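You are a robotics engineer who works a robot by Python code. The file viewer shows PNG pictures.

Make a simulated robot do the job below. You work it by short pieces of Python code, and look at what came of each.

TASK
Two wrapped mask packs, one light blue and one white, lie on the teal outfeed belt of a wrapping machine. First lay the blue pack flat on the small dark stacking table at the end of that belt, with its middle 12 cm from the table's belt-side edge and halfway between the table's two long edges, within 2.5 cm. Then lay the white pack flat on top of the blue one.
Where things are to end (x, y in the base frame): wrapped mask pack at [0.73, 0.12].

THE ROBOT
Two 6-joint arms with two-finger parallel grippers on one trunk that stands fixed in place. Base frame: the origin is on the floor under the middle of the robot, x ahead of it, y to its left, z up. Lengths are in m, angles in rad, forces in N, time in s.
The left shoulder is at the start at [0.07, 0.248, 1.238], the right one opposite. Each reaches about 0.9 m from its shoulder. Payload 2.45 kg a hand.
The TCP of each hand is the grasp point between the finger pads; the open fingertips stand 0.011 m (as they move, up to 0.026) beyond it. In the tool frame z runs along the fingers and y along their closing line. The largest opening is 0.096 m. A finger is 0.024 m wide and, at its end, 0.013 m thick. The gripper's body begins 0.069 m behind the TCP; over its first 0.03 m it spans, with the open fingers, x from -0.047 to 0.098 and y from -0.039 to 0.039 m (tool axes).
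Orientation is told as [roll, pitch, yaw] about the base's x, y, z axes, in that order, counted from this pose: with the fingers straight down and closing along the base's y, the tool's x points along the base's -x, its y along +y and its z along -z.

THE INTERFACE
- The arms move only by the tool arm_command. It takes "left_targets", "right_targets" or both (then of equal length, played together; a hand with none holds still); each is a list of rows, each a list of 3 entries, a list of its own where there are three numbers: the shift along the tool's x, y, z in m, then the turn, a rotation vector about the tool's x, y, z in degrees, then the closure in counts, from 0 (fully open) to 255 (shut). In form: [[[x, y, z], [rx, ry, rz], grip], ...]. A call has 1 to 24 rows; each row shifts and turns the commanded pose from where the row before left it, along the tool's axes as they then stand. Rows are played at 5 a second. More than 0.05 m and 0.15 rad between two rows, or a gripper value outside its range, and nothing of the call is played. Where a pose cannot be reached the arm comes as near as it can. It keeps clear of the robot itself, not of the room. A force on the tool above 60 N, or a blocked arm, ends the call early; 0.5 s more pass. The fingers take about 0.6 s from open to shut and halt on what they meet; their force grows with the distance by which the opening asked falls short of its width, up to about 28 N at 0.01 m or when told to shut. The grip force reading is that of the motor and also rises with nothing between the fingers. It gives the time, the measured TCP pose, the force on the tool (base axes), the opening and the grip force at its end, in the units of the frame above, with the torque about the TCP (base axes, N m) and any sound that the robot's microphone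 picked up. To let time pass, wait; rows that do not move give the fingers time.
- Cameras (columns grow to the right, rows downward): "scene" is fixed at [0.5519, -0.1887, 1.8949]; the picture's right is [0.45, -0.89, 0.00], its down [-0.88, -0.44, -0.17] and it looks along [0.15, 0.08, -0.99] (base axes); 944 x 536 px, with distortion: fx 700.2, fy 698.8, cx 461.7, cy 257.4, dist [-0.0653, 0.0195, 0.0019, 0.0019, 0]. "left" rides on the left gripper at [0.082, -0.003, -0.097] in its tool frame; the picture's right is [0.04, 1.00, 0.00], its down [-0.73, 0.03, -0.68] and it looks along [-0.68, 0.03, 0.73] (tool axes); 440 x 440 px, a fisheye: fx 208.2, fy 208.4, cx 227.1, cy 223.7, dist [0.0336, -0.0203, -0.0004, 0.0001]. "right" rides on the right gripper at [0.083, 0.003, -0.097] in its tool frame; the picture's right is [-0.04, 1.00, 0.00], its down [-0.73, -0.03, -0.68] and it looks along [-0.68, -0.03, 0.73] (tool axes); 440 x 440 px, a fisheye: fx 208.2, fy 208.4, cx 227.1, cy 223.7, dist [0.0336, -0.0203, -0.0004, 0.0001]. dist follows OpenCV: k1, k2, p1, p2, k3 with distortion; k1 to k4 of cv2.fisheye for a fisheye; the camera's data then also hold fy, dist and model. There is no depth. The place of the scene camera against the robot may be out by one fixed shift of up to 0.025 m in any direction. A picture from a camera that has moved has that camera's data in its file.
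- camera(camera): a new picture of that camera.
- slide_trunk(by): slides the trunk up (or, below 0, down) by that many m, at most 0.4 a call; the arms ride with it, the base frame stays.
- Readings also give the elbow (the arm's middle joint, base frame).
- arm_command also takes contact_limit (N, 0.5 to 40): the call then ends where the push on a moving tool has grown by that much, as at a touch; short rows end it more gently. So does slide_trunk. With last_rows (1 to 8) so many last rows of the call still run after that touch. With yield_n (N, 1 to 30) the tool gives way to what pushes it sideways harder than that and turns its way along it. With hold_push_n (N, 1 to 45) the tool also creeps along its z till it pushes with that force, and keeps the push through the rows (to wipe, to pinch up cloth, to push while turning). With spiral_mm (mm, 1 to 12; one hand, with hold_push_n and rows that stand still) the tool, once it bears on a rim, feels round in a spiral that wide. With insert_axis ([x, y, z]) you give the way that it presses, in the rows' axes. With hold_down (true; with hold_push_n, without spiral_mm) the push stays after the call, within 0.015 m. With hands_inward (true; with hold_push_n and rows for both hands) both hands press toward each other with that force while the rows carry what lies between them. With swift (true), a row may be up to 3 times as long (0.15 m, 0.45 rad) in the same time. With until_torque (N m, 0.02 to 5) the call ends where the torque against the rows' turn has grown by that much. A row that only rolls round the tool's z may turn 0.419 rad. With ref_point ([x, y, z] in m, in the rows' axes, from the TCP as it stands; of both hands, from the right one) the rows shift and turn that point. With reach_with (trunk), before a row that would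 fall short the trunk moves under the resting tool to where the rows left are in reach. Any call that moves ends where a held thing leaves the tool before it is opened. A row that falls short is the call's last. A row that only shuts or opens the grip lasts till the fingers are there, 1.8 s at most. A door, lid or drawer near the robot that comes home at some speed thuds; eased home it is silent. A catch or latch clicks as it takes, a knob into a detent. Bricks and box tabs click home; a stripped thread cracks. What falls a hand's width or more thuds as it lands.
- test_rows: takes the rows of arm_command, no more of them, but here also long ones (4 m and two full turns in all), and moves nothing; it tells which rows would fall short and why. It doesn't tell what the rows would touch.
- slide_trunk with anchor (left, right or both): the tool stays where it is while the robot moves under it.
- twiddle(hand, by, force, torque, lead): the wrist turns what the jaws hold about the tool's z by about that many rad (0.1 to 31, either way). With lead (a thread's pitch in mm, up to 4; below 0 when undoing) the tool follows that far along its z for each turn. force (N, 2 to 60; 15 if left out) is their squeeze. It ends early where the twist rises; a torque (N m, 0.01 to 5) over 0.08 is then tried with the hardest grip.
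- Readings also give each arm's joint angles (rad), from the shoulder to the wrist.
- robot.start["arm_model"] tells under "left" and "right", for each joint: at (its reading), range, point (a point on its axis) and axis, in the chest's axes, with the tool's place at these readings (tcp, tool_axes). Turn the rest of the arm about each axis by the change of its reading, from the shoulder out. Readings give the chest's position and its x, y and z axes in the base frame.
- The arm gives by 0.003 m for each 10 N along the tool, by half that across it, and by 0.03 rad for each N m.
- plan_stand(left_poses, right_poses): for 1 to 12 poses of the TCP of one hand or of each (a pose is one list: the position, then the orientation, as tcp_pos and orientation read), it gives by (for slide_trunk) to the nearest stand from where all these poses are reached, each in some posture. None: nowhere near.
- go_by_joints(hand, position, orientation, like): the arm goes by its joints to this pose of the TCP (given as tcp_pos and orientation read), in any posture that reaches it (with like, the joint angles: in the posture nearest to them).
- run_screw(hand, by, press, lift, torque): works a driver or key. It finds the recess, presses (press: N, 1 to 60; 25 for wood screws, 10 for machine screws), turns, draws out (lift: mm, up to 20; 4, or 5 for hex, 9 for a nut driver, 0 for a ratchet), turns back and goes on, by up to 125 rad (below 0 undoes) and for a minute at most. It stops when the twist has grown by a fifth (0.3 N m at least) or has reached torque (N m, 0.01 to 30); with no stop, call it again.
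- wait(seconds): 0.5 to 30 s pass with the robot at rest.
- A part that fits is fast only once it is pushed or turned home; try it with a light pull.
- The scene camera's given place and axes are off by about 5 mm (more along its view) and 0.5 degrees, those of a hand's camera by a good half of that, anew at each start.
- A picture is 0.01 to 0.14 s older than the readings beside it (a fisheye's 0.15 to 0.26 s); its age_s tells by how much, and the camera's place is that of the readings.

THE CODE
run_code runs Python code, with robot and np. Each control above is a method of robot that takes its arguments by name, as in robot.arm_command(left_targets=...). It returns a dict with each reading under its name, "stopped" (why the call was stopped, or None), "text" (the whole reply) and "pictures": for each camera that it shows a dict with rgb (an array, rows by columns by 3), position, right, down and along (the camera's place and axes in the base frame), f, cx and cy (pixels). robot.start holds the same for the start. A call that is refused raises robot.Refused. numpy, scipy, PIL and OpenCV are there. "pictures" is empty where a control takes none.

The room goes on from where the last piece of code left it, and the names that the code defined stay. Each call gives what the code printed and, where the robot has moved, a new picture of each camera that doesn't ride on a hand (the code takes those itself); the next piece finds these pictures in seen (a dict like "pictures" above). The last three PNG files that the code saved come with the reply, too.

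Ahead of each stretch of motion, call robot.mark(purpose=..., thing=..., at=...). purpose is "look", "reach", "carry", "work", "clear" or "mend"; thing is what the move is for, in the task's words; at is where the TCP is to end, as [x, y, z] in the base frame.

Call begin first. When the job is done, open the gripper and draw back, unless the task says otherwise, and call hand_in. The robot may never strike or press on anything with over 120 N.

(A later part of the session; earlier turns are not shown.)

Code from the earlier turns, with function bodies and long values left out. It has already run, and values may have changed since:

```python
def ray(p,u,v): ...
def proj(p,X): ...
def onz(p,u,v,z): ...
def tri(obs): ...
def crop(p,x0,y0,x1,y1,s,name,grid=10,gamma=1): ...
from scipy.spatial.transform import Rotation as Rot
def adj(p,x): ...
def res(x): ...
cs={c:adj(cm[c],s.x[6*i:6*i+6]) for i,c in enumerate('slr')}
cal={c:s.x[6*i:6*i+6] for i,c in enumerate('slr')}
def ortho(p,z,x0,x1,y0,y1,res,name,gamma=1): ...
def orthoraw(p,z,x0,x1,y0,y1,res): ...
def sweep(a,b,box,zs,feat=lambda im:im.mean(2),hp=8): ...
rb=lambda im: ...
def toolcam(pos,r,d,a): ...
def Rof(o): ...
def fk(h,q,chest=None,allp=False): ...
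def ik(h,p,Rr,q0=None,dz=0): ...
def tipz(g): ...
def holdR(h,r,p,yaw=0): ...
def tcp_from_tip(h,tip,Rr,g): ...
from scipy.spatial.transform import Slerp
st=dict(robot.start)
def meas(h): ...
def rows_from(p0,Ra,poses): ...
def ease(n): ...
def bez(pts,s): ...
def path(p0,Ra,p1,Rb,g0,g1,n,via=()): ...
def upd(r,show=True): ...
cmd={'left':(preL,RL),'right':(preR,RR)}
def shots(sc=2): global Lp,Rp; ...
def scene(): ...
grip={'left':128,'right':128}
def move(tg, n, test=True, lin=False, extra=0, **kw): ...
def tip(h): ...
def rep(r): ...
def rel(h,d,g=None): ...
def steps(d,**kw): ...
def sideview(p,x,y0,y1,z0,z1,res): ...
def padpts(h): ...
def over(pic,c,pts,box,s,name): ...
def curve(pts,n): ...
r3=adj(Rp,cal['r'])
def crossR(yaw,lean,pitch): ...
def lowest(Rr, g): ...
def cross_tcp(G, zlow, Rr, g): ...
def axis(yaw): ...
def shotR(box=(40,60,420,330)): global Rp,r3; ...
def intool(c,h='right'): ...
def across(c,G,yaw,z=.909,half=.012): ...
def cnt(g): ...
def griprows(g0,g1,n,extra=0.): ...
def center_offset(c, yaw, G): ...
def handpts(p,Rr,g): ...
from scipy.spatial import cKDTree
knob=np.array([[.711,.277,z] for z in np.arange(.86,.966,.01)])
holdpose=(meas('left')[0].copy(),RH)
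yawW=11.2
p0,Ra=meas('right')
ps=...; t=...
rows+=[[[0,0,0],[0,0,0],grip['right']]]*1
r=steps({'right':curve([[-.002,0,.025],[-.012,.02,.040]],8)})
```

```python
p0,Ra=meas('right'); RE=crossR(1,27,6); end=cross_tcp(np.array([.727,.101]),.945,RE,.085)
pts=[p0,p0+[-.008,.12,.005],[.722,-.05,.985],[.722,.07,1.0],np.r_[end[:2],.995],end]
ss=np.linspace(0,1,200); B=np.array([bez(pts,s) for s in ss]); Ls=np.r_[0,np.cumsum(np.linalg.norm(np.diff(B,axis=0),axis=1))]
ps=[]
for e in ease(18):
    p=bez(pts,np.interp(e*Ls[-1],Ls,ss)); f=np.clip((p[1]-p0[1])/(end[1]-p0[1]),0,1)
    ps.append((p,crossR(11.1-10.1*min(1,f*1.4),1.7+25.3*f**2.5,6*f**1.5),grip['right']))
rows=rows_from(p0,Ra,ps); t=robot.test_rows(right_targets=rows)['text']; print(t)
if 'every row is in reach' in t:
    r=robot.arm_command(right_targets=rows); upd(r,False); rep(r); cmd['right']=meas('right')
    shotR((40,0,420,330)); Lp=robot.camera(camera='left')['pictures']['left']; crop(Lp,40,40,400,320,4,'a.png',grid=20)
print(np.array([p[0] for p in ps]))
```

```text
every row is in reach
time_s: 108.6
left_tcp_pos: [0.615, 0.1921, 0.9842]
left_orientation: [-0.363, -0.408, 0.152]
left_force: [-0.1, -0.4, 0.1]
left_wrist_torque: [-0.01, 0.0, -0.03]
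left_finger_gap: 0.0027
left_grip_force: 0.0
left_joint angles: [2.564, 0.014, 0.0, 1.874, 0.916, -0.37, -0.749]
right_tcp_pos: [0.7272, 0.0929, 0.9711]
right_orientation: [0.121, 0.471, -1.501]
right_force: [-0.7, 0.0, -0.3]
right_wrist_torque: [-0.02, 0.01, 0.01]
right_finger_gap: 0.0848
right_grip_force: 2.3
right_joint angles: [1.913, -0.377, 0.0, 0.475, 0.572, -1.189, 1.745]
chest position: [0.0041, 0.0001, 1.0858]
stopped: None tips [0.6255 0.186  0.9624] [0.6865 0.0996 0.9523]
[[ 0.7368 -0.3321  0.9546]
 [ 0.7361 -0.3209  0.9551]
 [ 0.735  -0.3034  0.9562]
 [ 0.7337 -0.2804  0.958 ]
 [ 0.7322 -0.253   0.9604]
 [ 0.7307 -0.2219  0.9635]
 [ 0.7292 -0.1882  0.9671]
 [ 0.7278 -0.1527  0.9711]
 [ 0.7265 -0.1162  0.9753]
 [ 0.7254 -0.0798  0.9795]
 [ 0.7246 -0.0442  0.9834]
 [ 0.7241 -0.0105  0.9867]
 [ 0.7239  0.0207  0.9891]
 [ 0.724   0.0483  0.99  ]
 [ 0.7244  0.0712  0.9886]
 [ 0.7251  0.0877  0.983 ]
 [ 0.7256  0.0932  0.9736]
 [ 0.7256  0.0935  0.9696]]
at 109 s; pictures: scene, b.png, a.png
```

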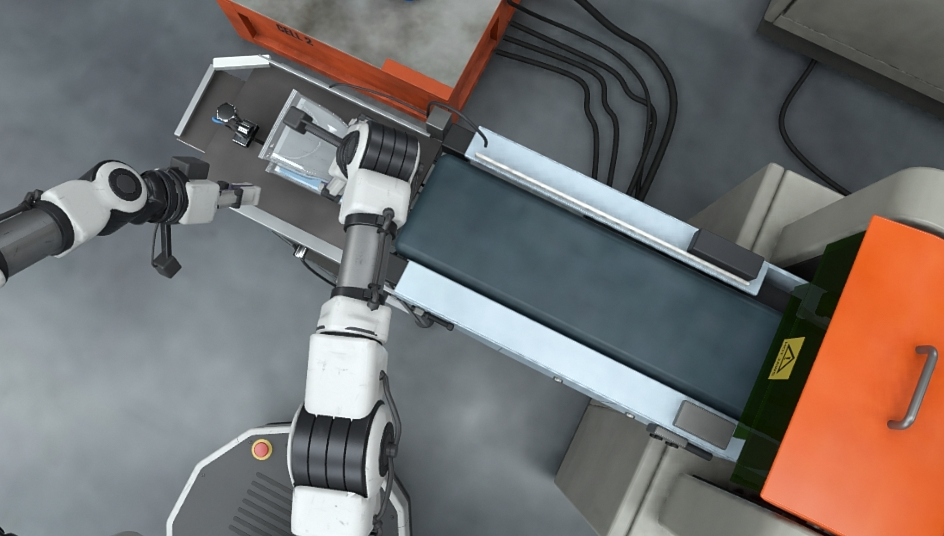

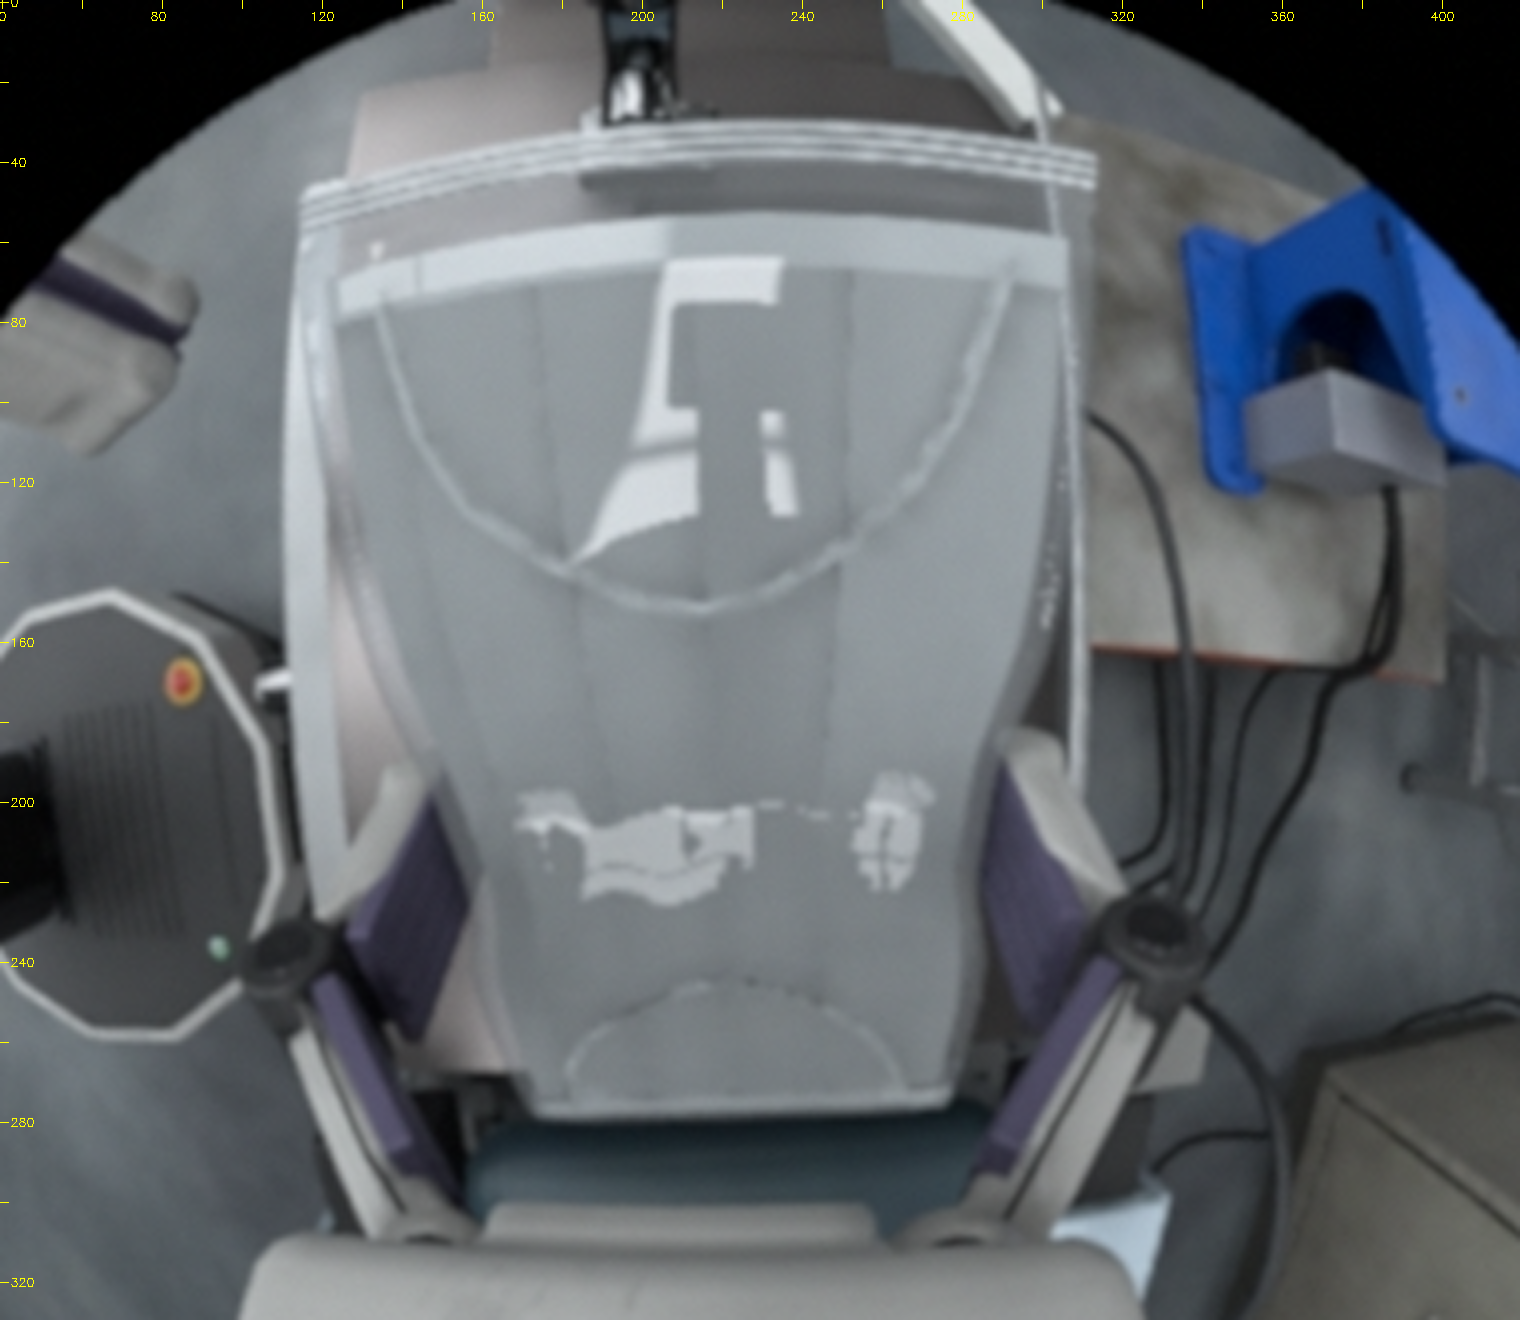

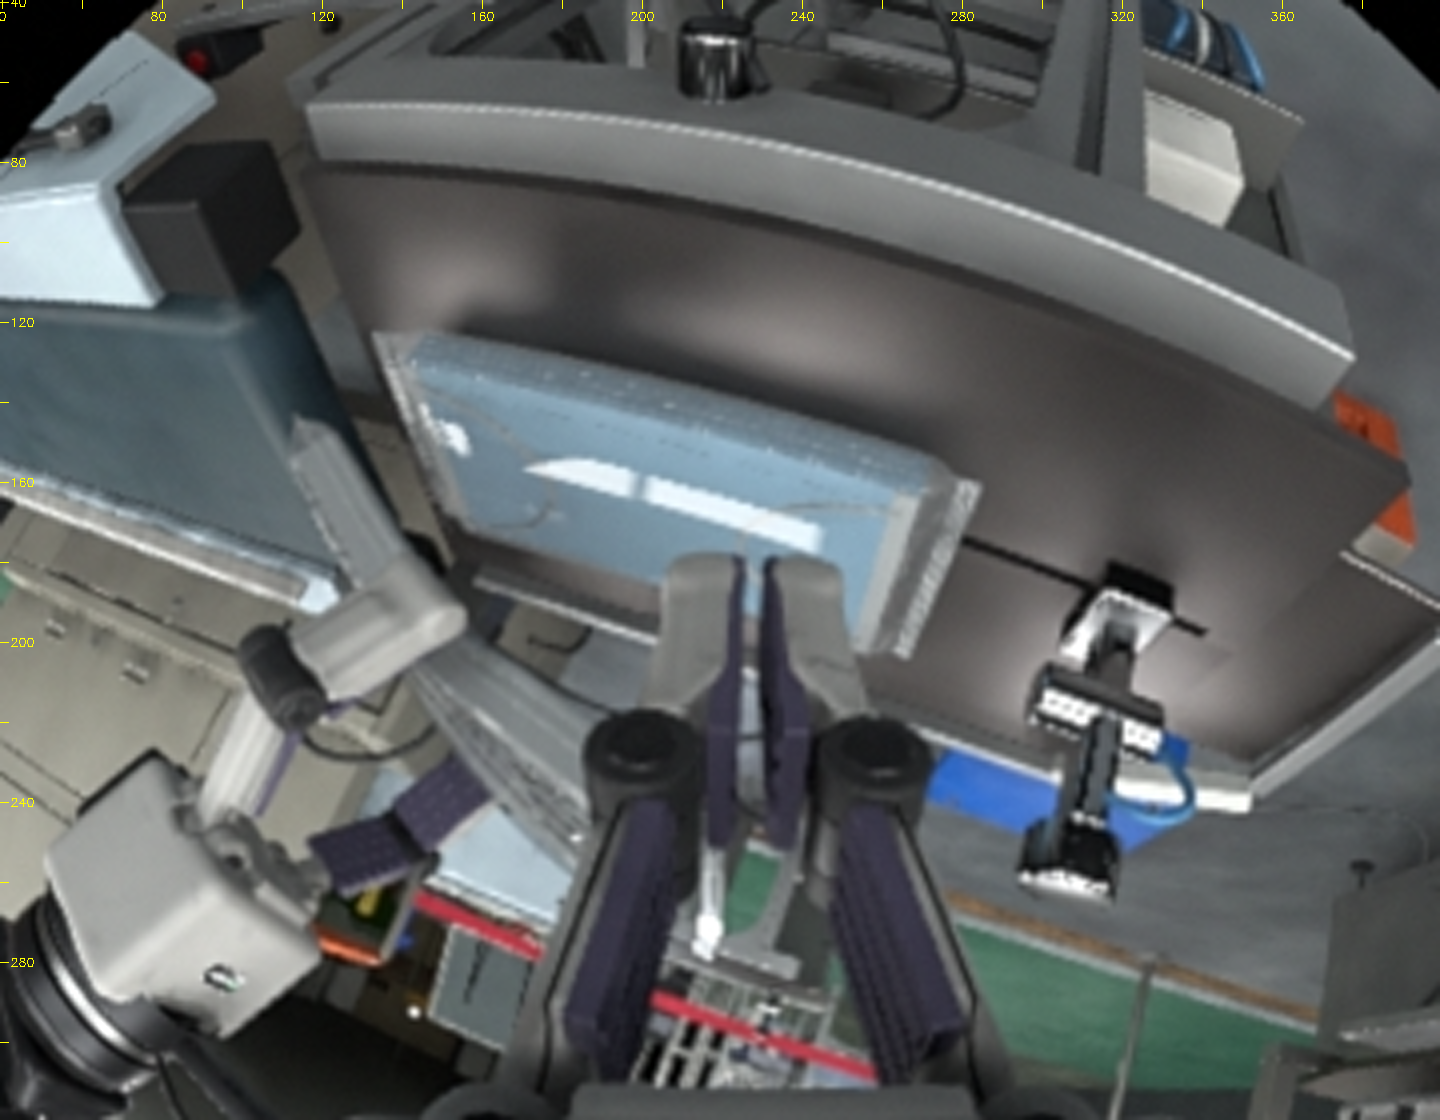

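```python
l3=adj(Lp,cal['l'])
Xn,e=tri([(l3,113.5,143),(r3,173,278)]); print('white near-',Xn,e,'blue near-',onz(l3,132.5,122.5,.868),'blue near+',onz(l3,285,160.5,.868))
print('white +',tri([(cs['s'],258,155),(r3,114.5,47.5)]),tri([(cs['s'],294,89),(r3,313.5,38.5)]))
p0,Ra=meas('right'); RF=crossR(1,36,5); tF=cross_tcp(np.array([.728,.115]),.881,RF,.091); print(tF)
n=10; ps=[]
for s in ease(n):
    p=bez([p0,np.r_[p0[:2]+[0,.002],.945],tF+[0,0,.02],tF],s); ps.append((p,crossR(1,27+9*s,6-s),grip['right'] if s<.7 else cnt(.091)))
rows=rows_from(p0,Ra,ps); t=robot.test_rows(right_targets=rows)['text']; print(t)
if 'every row is in reach' in t and abs(Xn[1]-.018)<.01 and abs(Xn[0]-.68)<.012:
    r=robot.arm_command(right_targets=rows); upd(r,False); rep(r); cmd['right']=meas('right'); grip['right']=cnt(.091)
    shotR((40,20,420,330)); Lp=robot.camera(camera='left')['pictures']['left']; crop(Lp,60,80,340,260,5,'a.png',grid=20)
```

```text
white near- [0.6747 0.0176 0.9122] [0.0018110358769599462, 0.0018110358769600277] blue near- [0.6786 0.0186 0.868 ] blue near+ [0.676  0.2254 0.868 ]
white + (array([0.6695, 0.1859, 1.0035]), [0.00013287628200841722, 0.00013287628200848854]) (array([0.7722, 0.1912, 1.001 ]), [0.003520590105567035, 0.00352059010556706])
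[0.7271 0.106  0.9034]
every row is in reach
time_s: 111.3
left_tcp_pos: [0.615, 0.1922, 0.9842]
left_orientation: [-0.363, -0.408, 0.152]
left_force: [0.4, -0.7, 0.8]
left_wrist_torque: [-0.01, -0.02, 0.04]
left_finger_gap: 0.0027
left_grip_force: 0.0
left_joint angles: [2.564, 0.014, 0.0, 1.874, 0.916, -0.37, -0.749]
right_tcp_pos: [0.7245, 0.1052, 0.902]
right_orientation: [0.109, 0.623, -1.491]
right_force: [0.5, -0.9, 1.0]
right_wrist_torque: [-0.04, 0.01, 0.01]
right_finger_gap: 0.0915
right_grip_force: 1.3
right_joint angles: [1.808, -0.36, 0.0, 0.538, 0.747, -1.066, 1.574]
chest position: [0.0041, 0.0002, 1.0858]
stopped: None tips [0.6255 0.1861 0.9624] [0.6798 0.1122 0.8873]
at 112 s; pictures: scene, b.png, a.png
```

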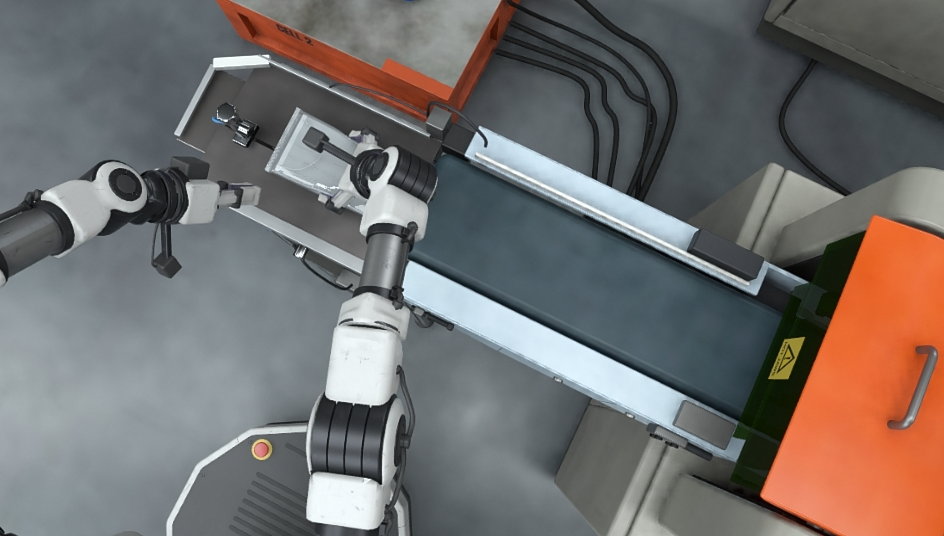

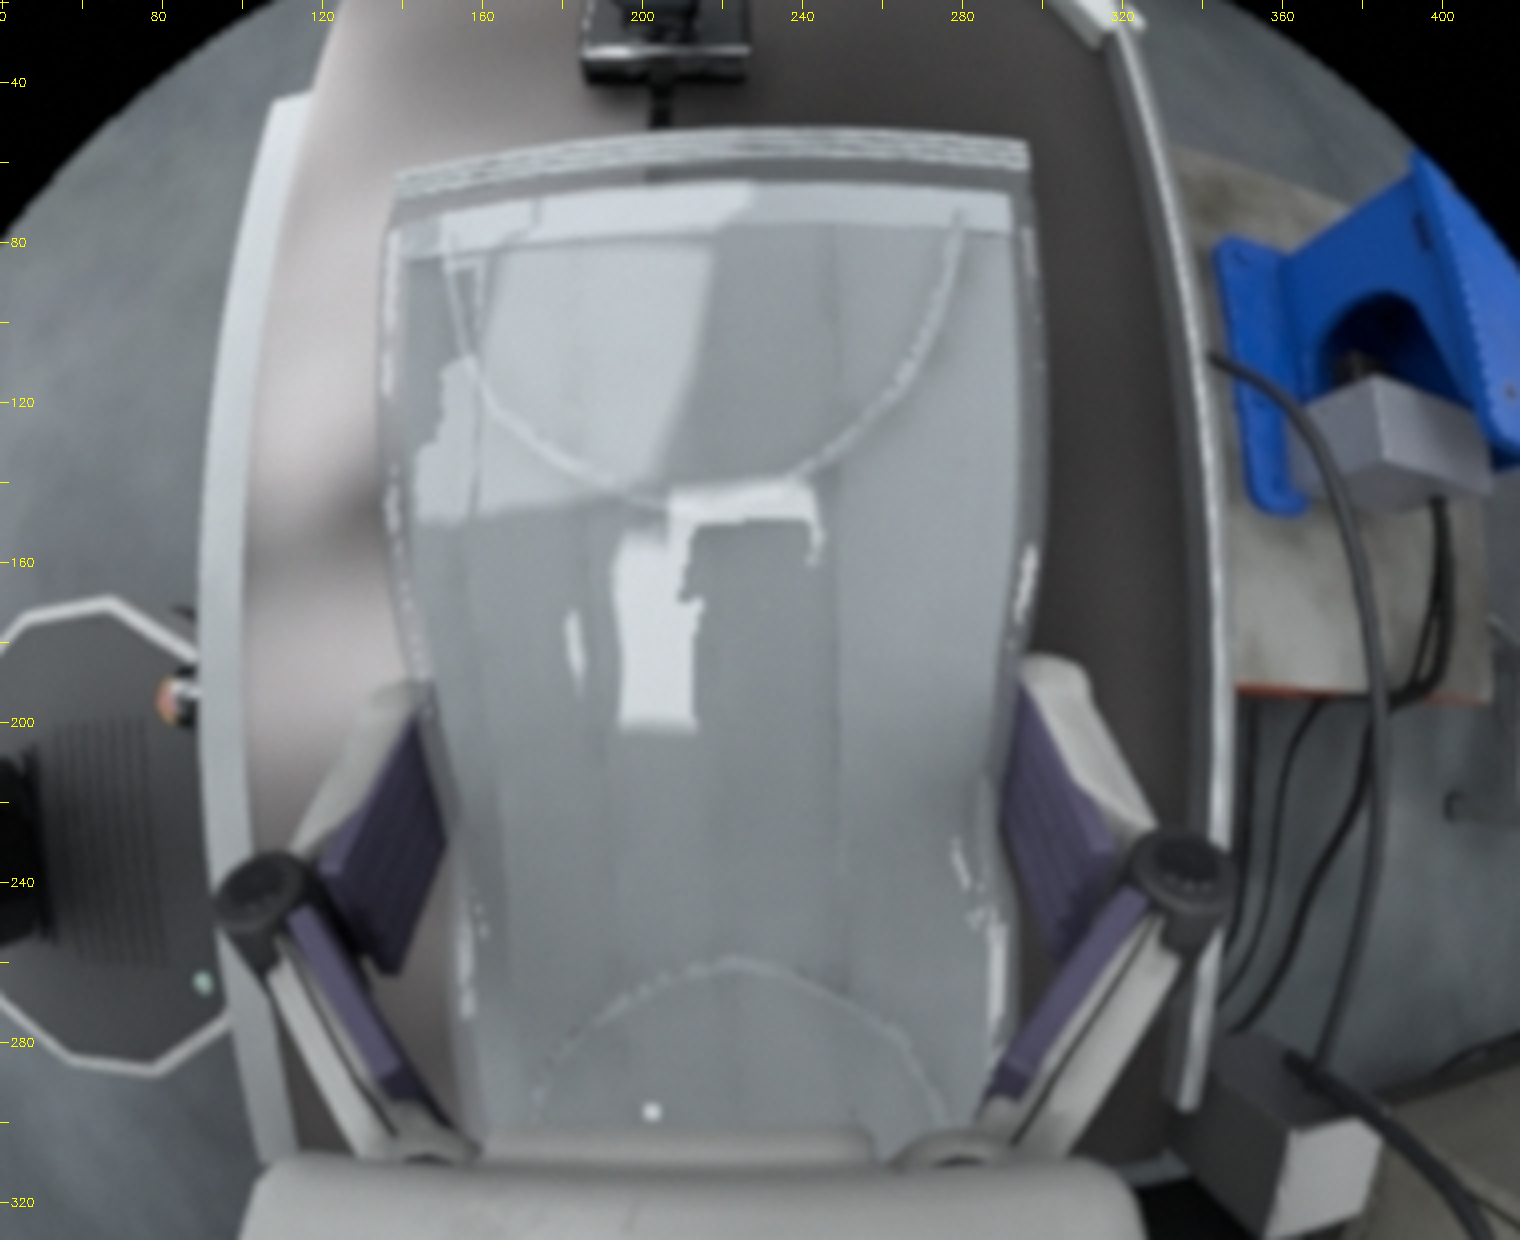

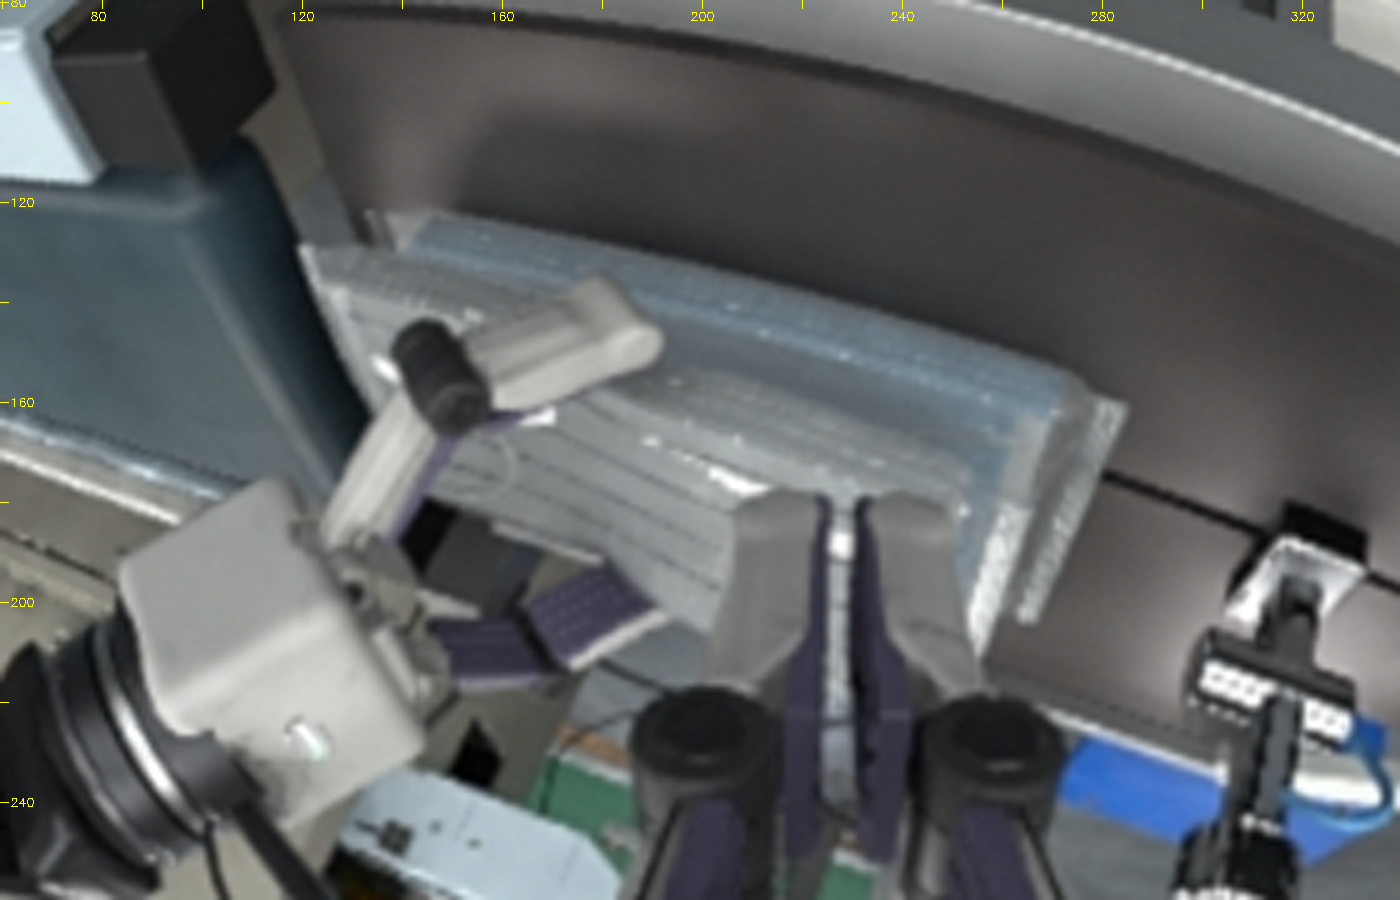

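```python
l3=adj(Lp,cal['l'])
print([onz(l3,119.5,128.5,z) for z in(.884,.888)])
print(tri([(cs['s'],265.5,167),(r3,137.5,64)]),tri([(cs['s'],296.5,107),(r3,296.5,55)]))
print(holdpose,meas('left'))
```

```text
[array([0.6774, 0.0072, 0.884 ]), array([0.6727, 0.0125, 0.888 ])]
(array([0.6703, 0.201 , 0.9193]), [0.0006805926961061237, 0.0006805926961059422]) (array([0.7701, 0.2063, 0.9205]), [0.0026885698449290773, 0.0026885698449290287])
(array([0.7218, 0.1737, 0.904 ]), array([[-0.9063,  0.    ,  0.4226],
       [-0.1376,  0.9455, -0.2951],
       [-0.3996, -0.3256, -0.8569]])) (array([0.615 , 0.1922, 0.9842]), array([[-0.9073, -0.0023,  0.4204],
       [-0.139 ,  0.9454, -0.2948],
       [-0.3968, -0.3259, -0.8581]]))
at 112 s; pictures: none, as the robot has not moved
```

```python
cmd['left']=meas('left'); p0,Ra=meas('right'); RF=crossR(.3,37.5,5)
t1=p0+[.004,.012,.001]
pr_=path(p0,Ra,t1,RF,grip['right'],grip['right'],5,via=[p0+[.002,.005,.007]]); pr_+=[(t1+[0,.001,-.0035],RF,0)]*6
preH=np.array([.722,.173,.931])
pl_=path(*cmd['left'],preH,cmd['left'][1],245,245,11,via=[[.68,.178,.985],preH+[-.005,0,.03]])
ok=True
for a_,b_ in zip(pl_,pr_):
    A=handpts(a_[0],a_[1],.003); d1=cKDTree(handpts(b_[0],b_[1],.096)).query(A)[0].min(); d2=cKDTree(knob).query(A)[0].min()-.015; print(round(d1,3),round(d2,3),end=' | '); ok&=d1>.008 and d2>.015
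a=dict(left_targets=rows_from(*cmd['left'],pl_),right_targets=rows_from(p0,Ra,pr_))
t=robot.test_rows(**a)['text']; print(t)
```

```text
0.072 0.085 | 0.063 0.079 | 0.051 0.073 | 0.037 0.068 | 0.026 0.065 | 0.019 0.061 | 0.012 0.052 | 0.004 0.045 | 0.005 0.04 | 0.007 0.037 | 0.007 0.036 | every row is in reach
at 112 s; pictures: scene
```

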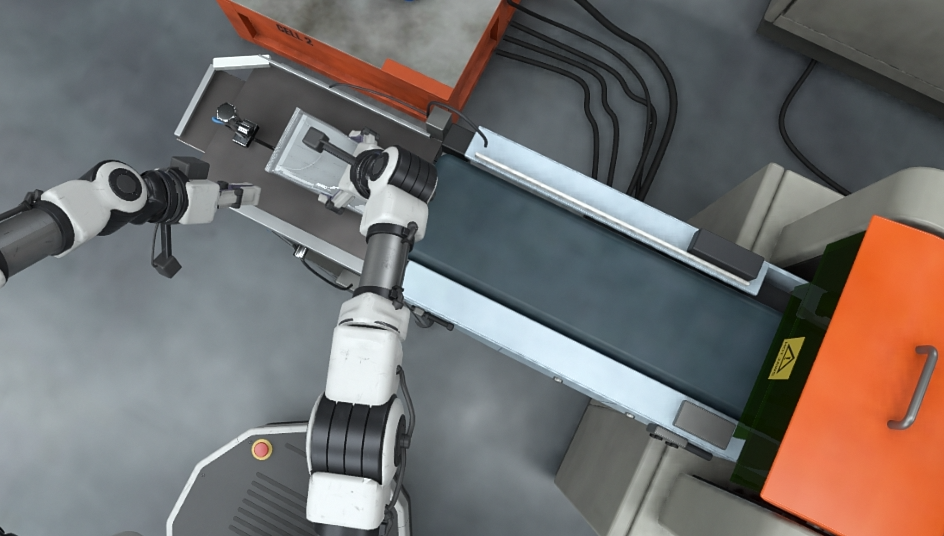

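```python
preH=np.array([.722,.184,.931])
pl_=path(*cmd['left'],preH,cmd['left'][1],245,245,11,via=[[.68,.19,.98],preH+[-.005,.004,.028]])
ok=True
for a_,b_ in zip(pl_,pr_):
    A=handpts(a_[0],a_[1],.003); d1=cKDTree(handpts(b_[0],b_[1],.096)).query(A)[0].min(); d2=cKDTree(knob).query(A)[0].min()-.015; print(round(d1,3),round(d2,3),end=' | '); ok&=d1>.012 and d2>.018
a=dict(left_targets=rows_from(*cmd['left'],pl_),right_targets=rows_from(p0,Ra,pr_))
t=robot.test_rows(**a)['text']; print(t)
if ok and 'every row is in reach' in t:
    robot.mark(purpose='carry',thing='white mask pack',at=[float(x) for x in pr_[-1][0]])
    r=robot.arm_command(**a); upd(r,False); rep(r); cmd['left']=meas('left'); cmd['right']=meas('right'); grip['right']=0
    shotR((40,20,420,330)); Lp=robot.camera(camera='left')['pictures']['left']; crop(Lp,40,40,400,310,4,'a.png',grid=20)
```

```text
0.073 0.084 | 0.065 0.077 | 0.054 0.068 | 0.042 0.06 | 0.035 0.055 | 0.03 0.051 | 0.021 0.044 | 0.016 0.036 | 0.016 0.03 | 0.017 0.027 | 0.017 0.026 | every row is in reach
time_s: 115.0
left_tcp_pos: [0.7228, 0.1823, 0.9319]
left_orientation: [-0.363, -0.408, 0.152]
left_force: [0.9, 0.0, -0.4]
left_wrist_torque: [0.0, 0.03, 0.03]
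left_finger_gap: 0.0027
left_grip_force: 0.0
left_joint angles: [2.258, -0.014, 0.0, 1.433, 0.723, -0.466, -0.508]
right_tcp_pos: [0.7311, 0.1192, 0.9003]
right_orientation: [0.103, 0.657, -1.502]
right_force: [0.7, -0.1, -0.7]
right_wrist_torque: [0.02, 0.03, 0.0]
right_finger_gap: 0.0956
right_grip_force: 0.9
right_joint angles: [1.731, -0.363, 0.0, 0.396, 0.731, -1.103, 1.635]
chest position: [0.0055, 0.0022, 1.0873]
stopped: None tips [0.7333 0.1762 0.9101] [0.6841 0.1258 0.8876]
at 115 s; pictures: scene, b.png, a.png
```

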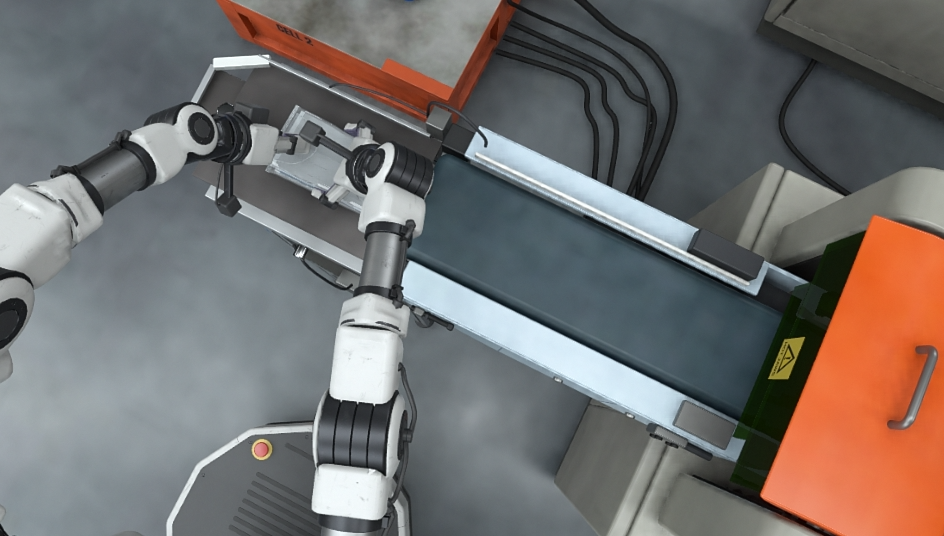

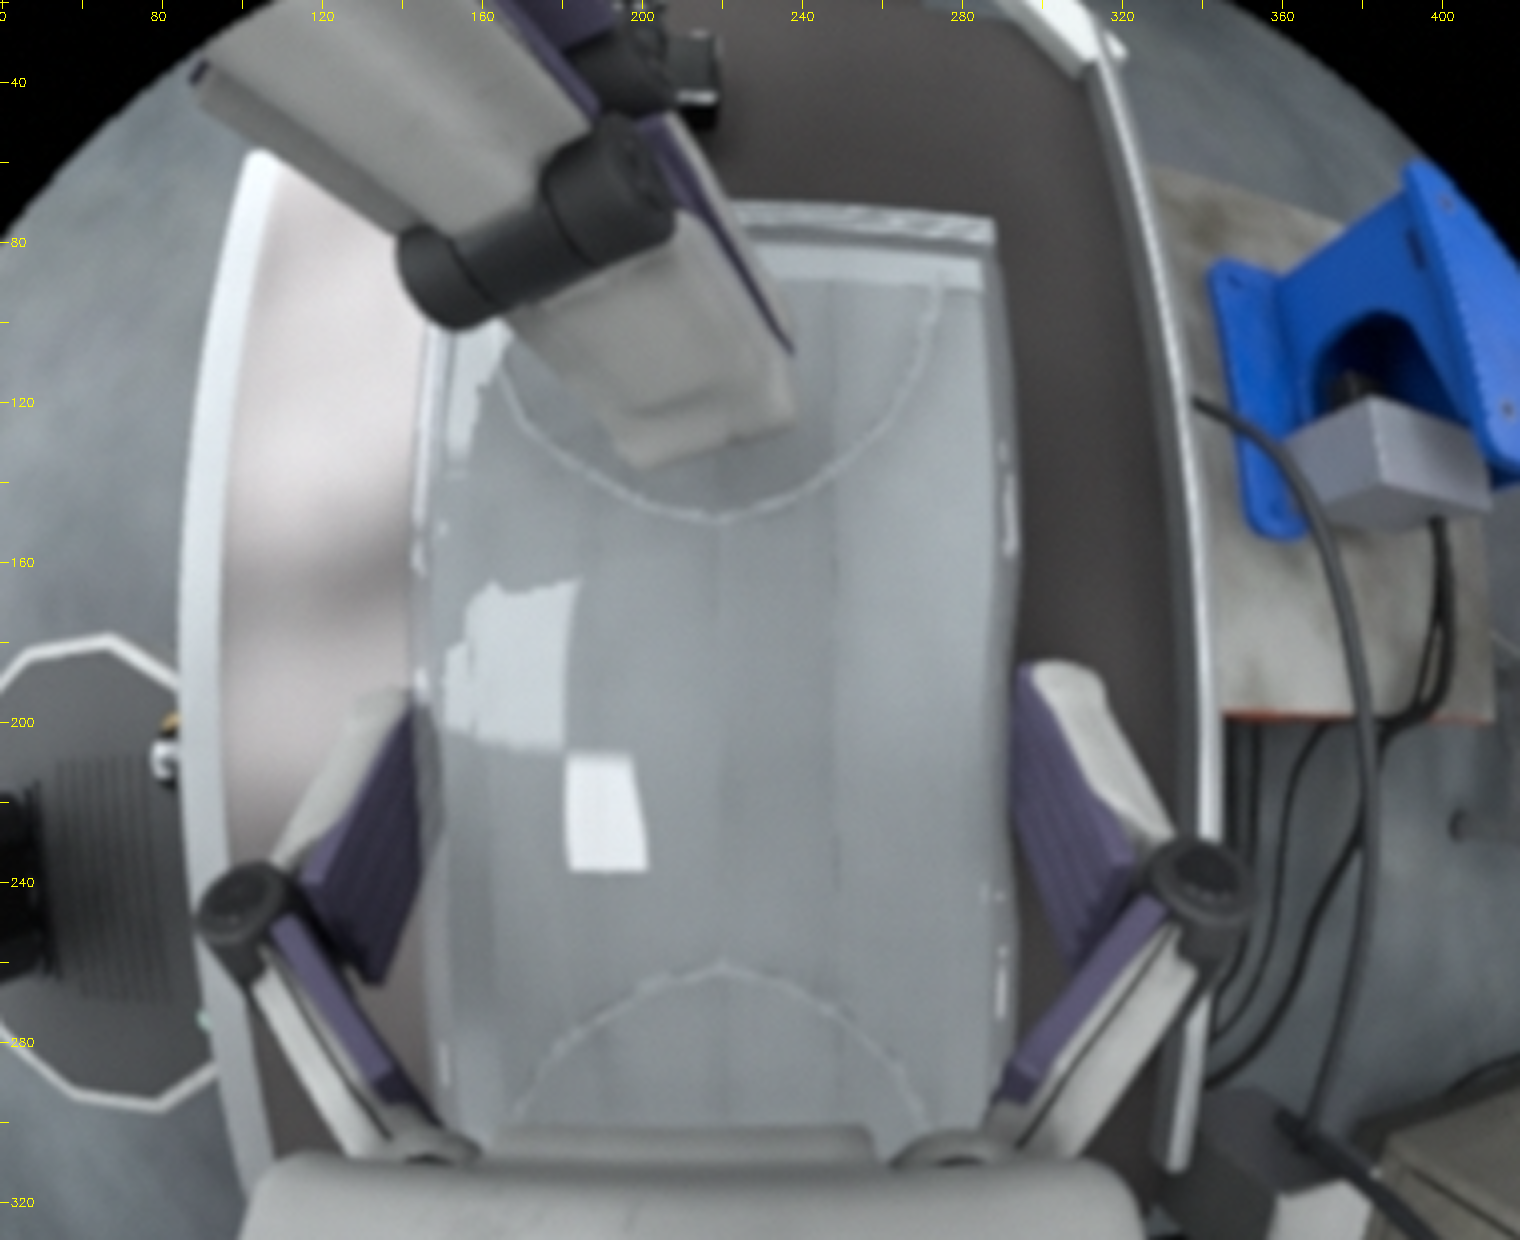

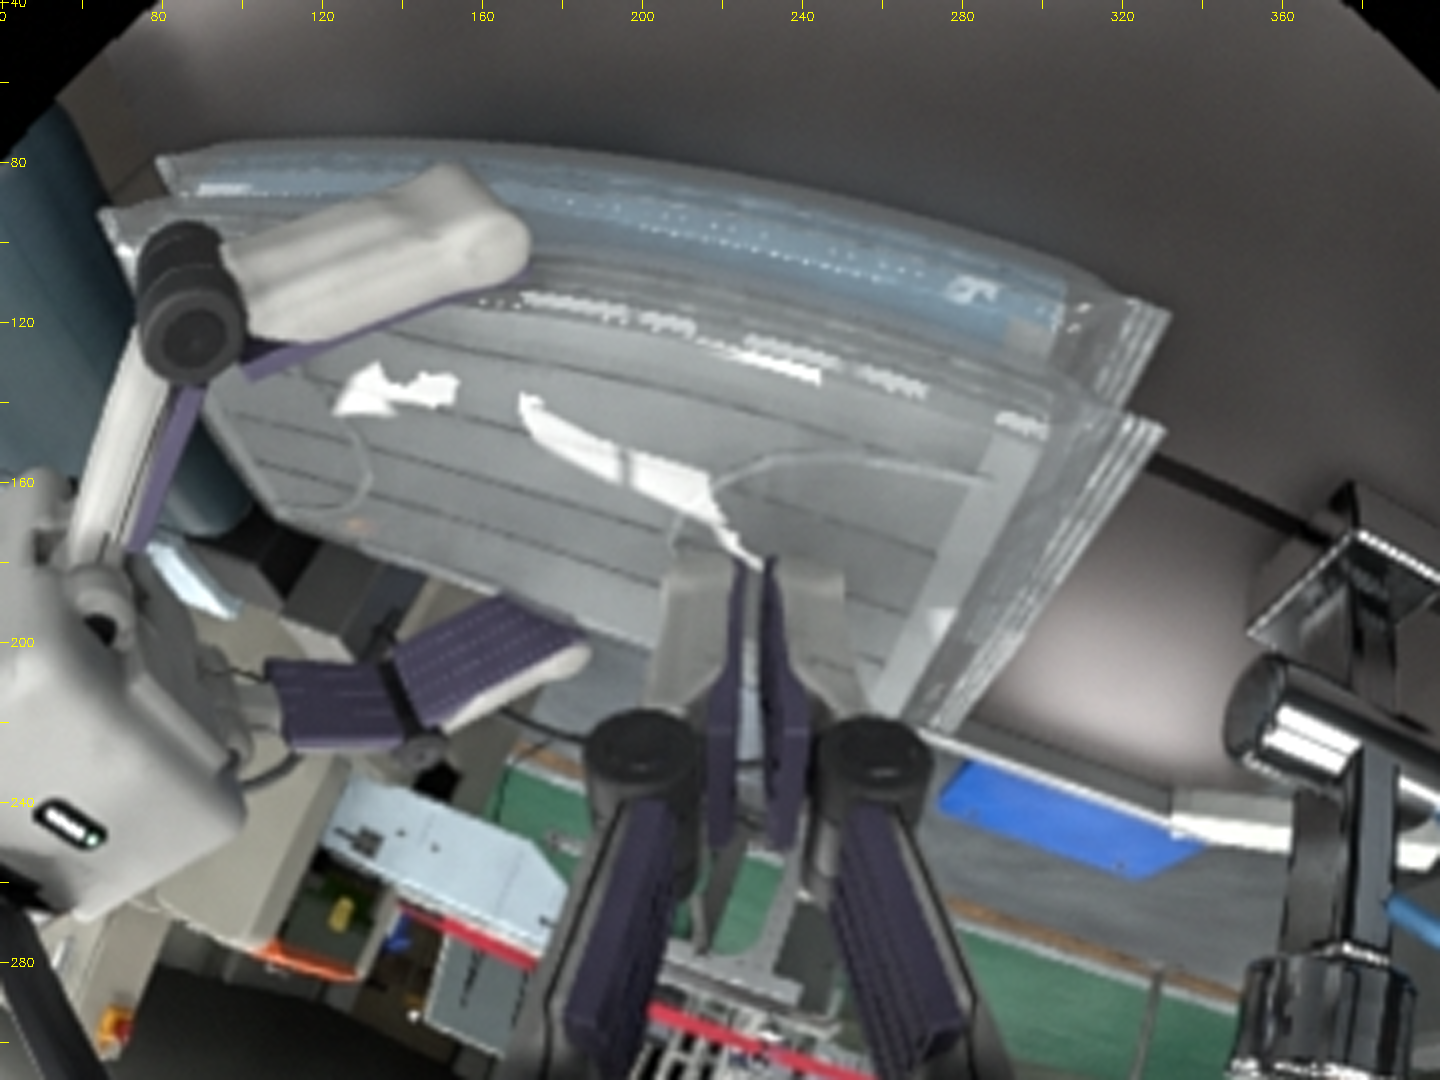

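```python
print(cmd, grip)
print(meas('left'), meas('right'))
ortho(scene(),0.886,0.58,0.88,-0.04,0.36,0.0003,'c.png')
from PIL import Image
Image.fromarray(robot.camera(camera='left')['pictures']['left']['rgb']).resize((880,880)).save('a.png')
Image.fromarray(robot.camera(camera='right')['pictures']['right']['rgb']).resize((880,880)).save('b.png')
```

```text
{'left': (array([0.7228, 0.1823, 0.9319]), array([[-0.9073, -0.0023,  0.4204],
       [-0.139 ,  0.9454, -0.2948],
       [-0.3968, -0.3259, -0.8581]])), 'right': (array([0.7311, 0.1192, 0.9003]), array([[-0.0544,  0.9967,  0.0608],
       [ 0.79  ,  0.0057,  0.6131],
       [ 0.6107,  0.0814, -0.7876]]))} {'left': 245, 'right': 0}
(array([0.7228, 0.1823, 0.9319]), array([[-0.9073, -0.0023,  0.4204],
       [-0.139 ,  0.9454, -0.2948],
       [-0.3968, -0.3259, -0.8581]])) (array([0.7311, 0.1192, 0.9003]), array([[-0.0544,  0.9967,  0.0608],
       [ 0.79  ,  0.0057,  0.6131],
       [ 0.6107,  0.0814, -0.7876]]))
at 115 s; pictures: c.png, a.png, b.png
```

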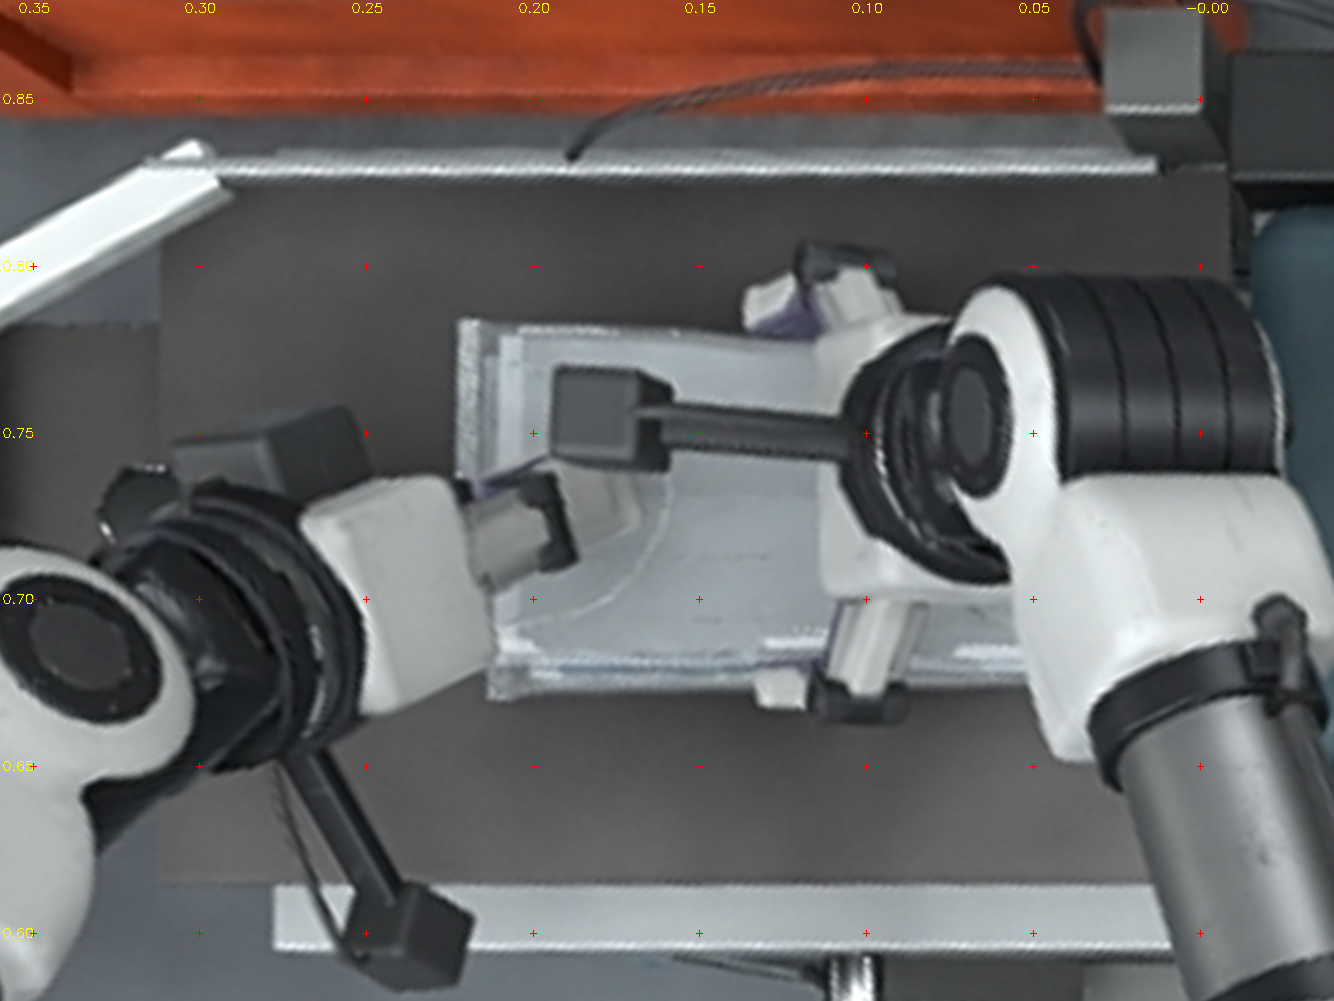

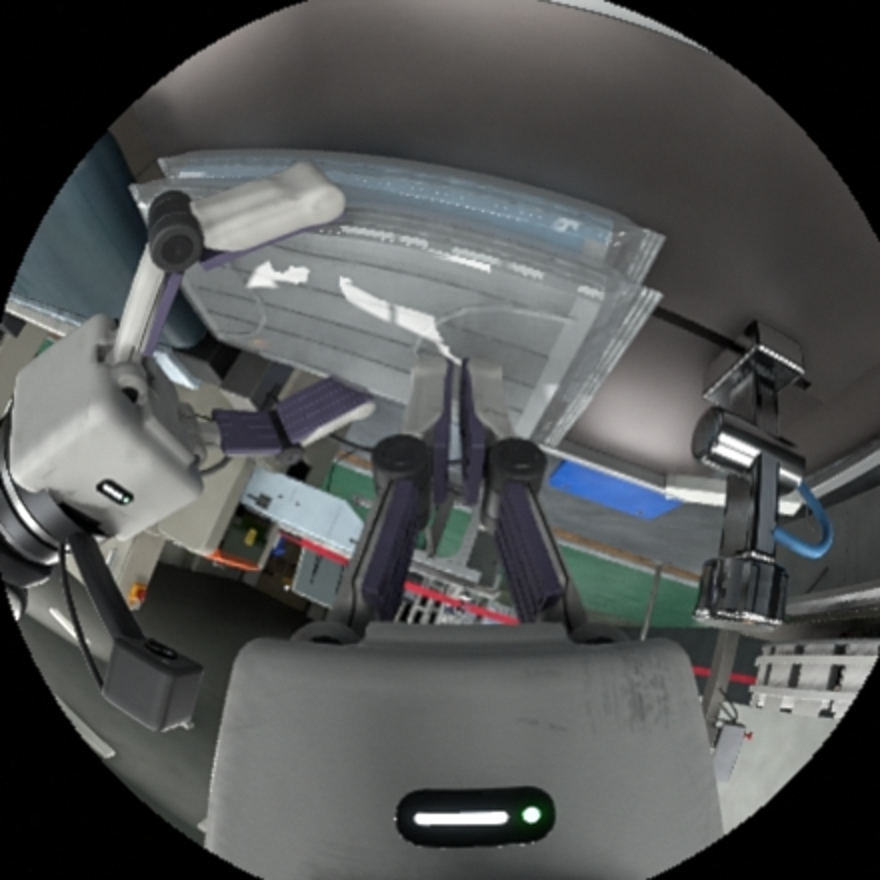

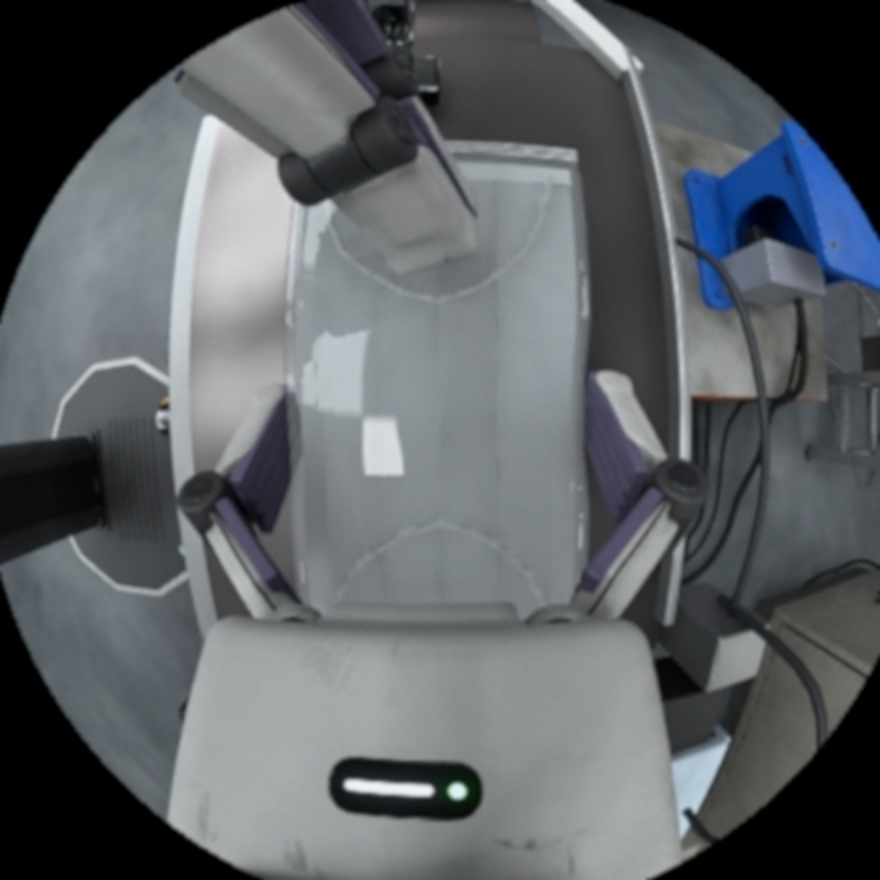

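```python
robot.mark(purpose='work',thing='white mask pack',at=[.723,.182,.918])
r=steps({'left':[[0,0,-.002]]*9+[[0,0,0]]*2},contact_limit=2)
Image.fromarray(robot.camera(camera='left')['pictures']['left']['rgb']).resize((880,880)).save('a.png')
Image.fromarray(robot.camera(camera='right')['pictures']['right']['rgb']).resize((880,880)).save('b.png')
```

```text
time_s: 117.0
left_tcp_pos: [0.7234, 0.1837, 0.9221]
left_orientation: [-0.363, -0.408, 0.152]
left_force: [0.4, -0.6, 2.6]
left_wrist_torque: [-0.03, 0.01, 0.0]
left_finger_gap: 0.0002
left_grip_force: 3.2
left_joint angles: [2.239, -0.01, 0.0, 1.431, 0.745, -0.452, -0.536]
right_tcp_pos: [0.7309, 0.1191, 0.9001]
right_orientation: [0.103, 0.657, -1.502]
right_force: [0.9, 0.1, -0.7]
right_wrist_torque: [0.0, 0.02, 0.01]
right_finger_gap: 0.0956
right_grip_force: 0.4
right_joint angles: [1.73, -0.363, 0.0, 0.394, 0.731, -1.103, 1.635]
chest position: [0.0052, 0.0021, 1.0873]
stopped in row 7 (left hand): the force on the tool changed by as much as was asked; the commanded pose now lies on the row's line, as far along as the tool got
stopped: stopped in row 7 (left hand): the force on the tool changed by as much as was asked; the commanded pose now lies on the row's line, as far along as the tool got tips [0.7338 0.1765 0.9009] [0.6839 0.1257 0.8874]
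at 117 s; pictures: scene, a.png, b.png
```

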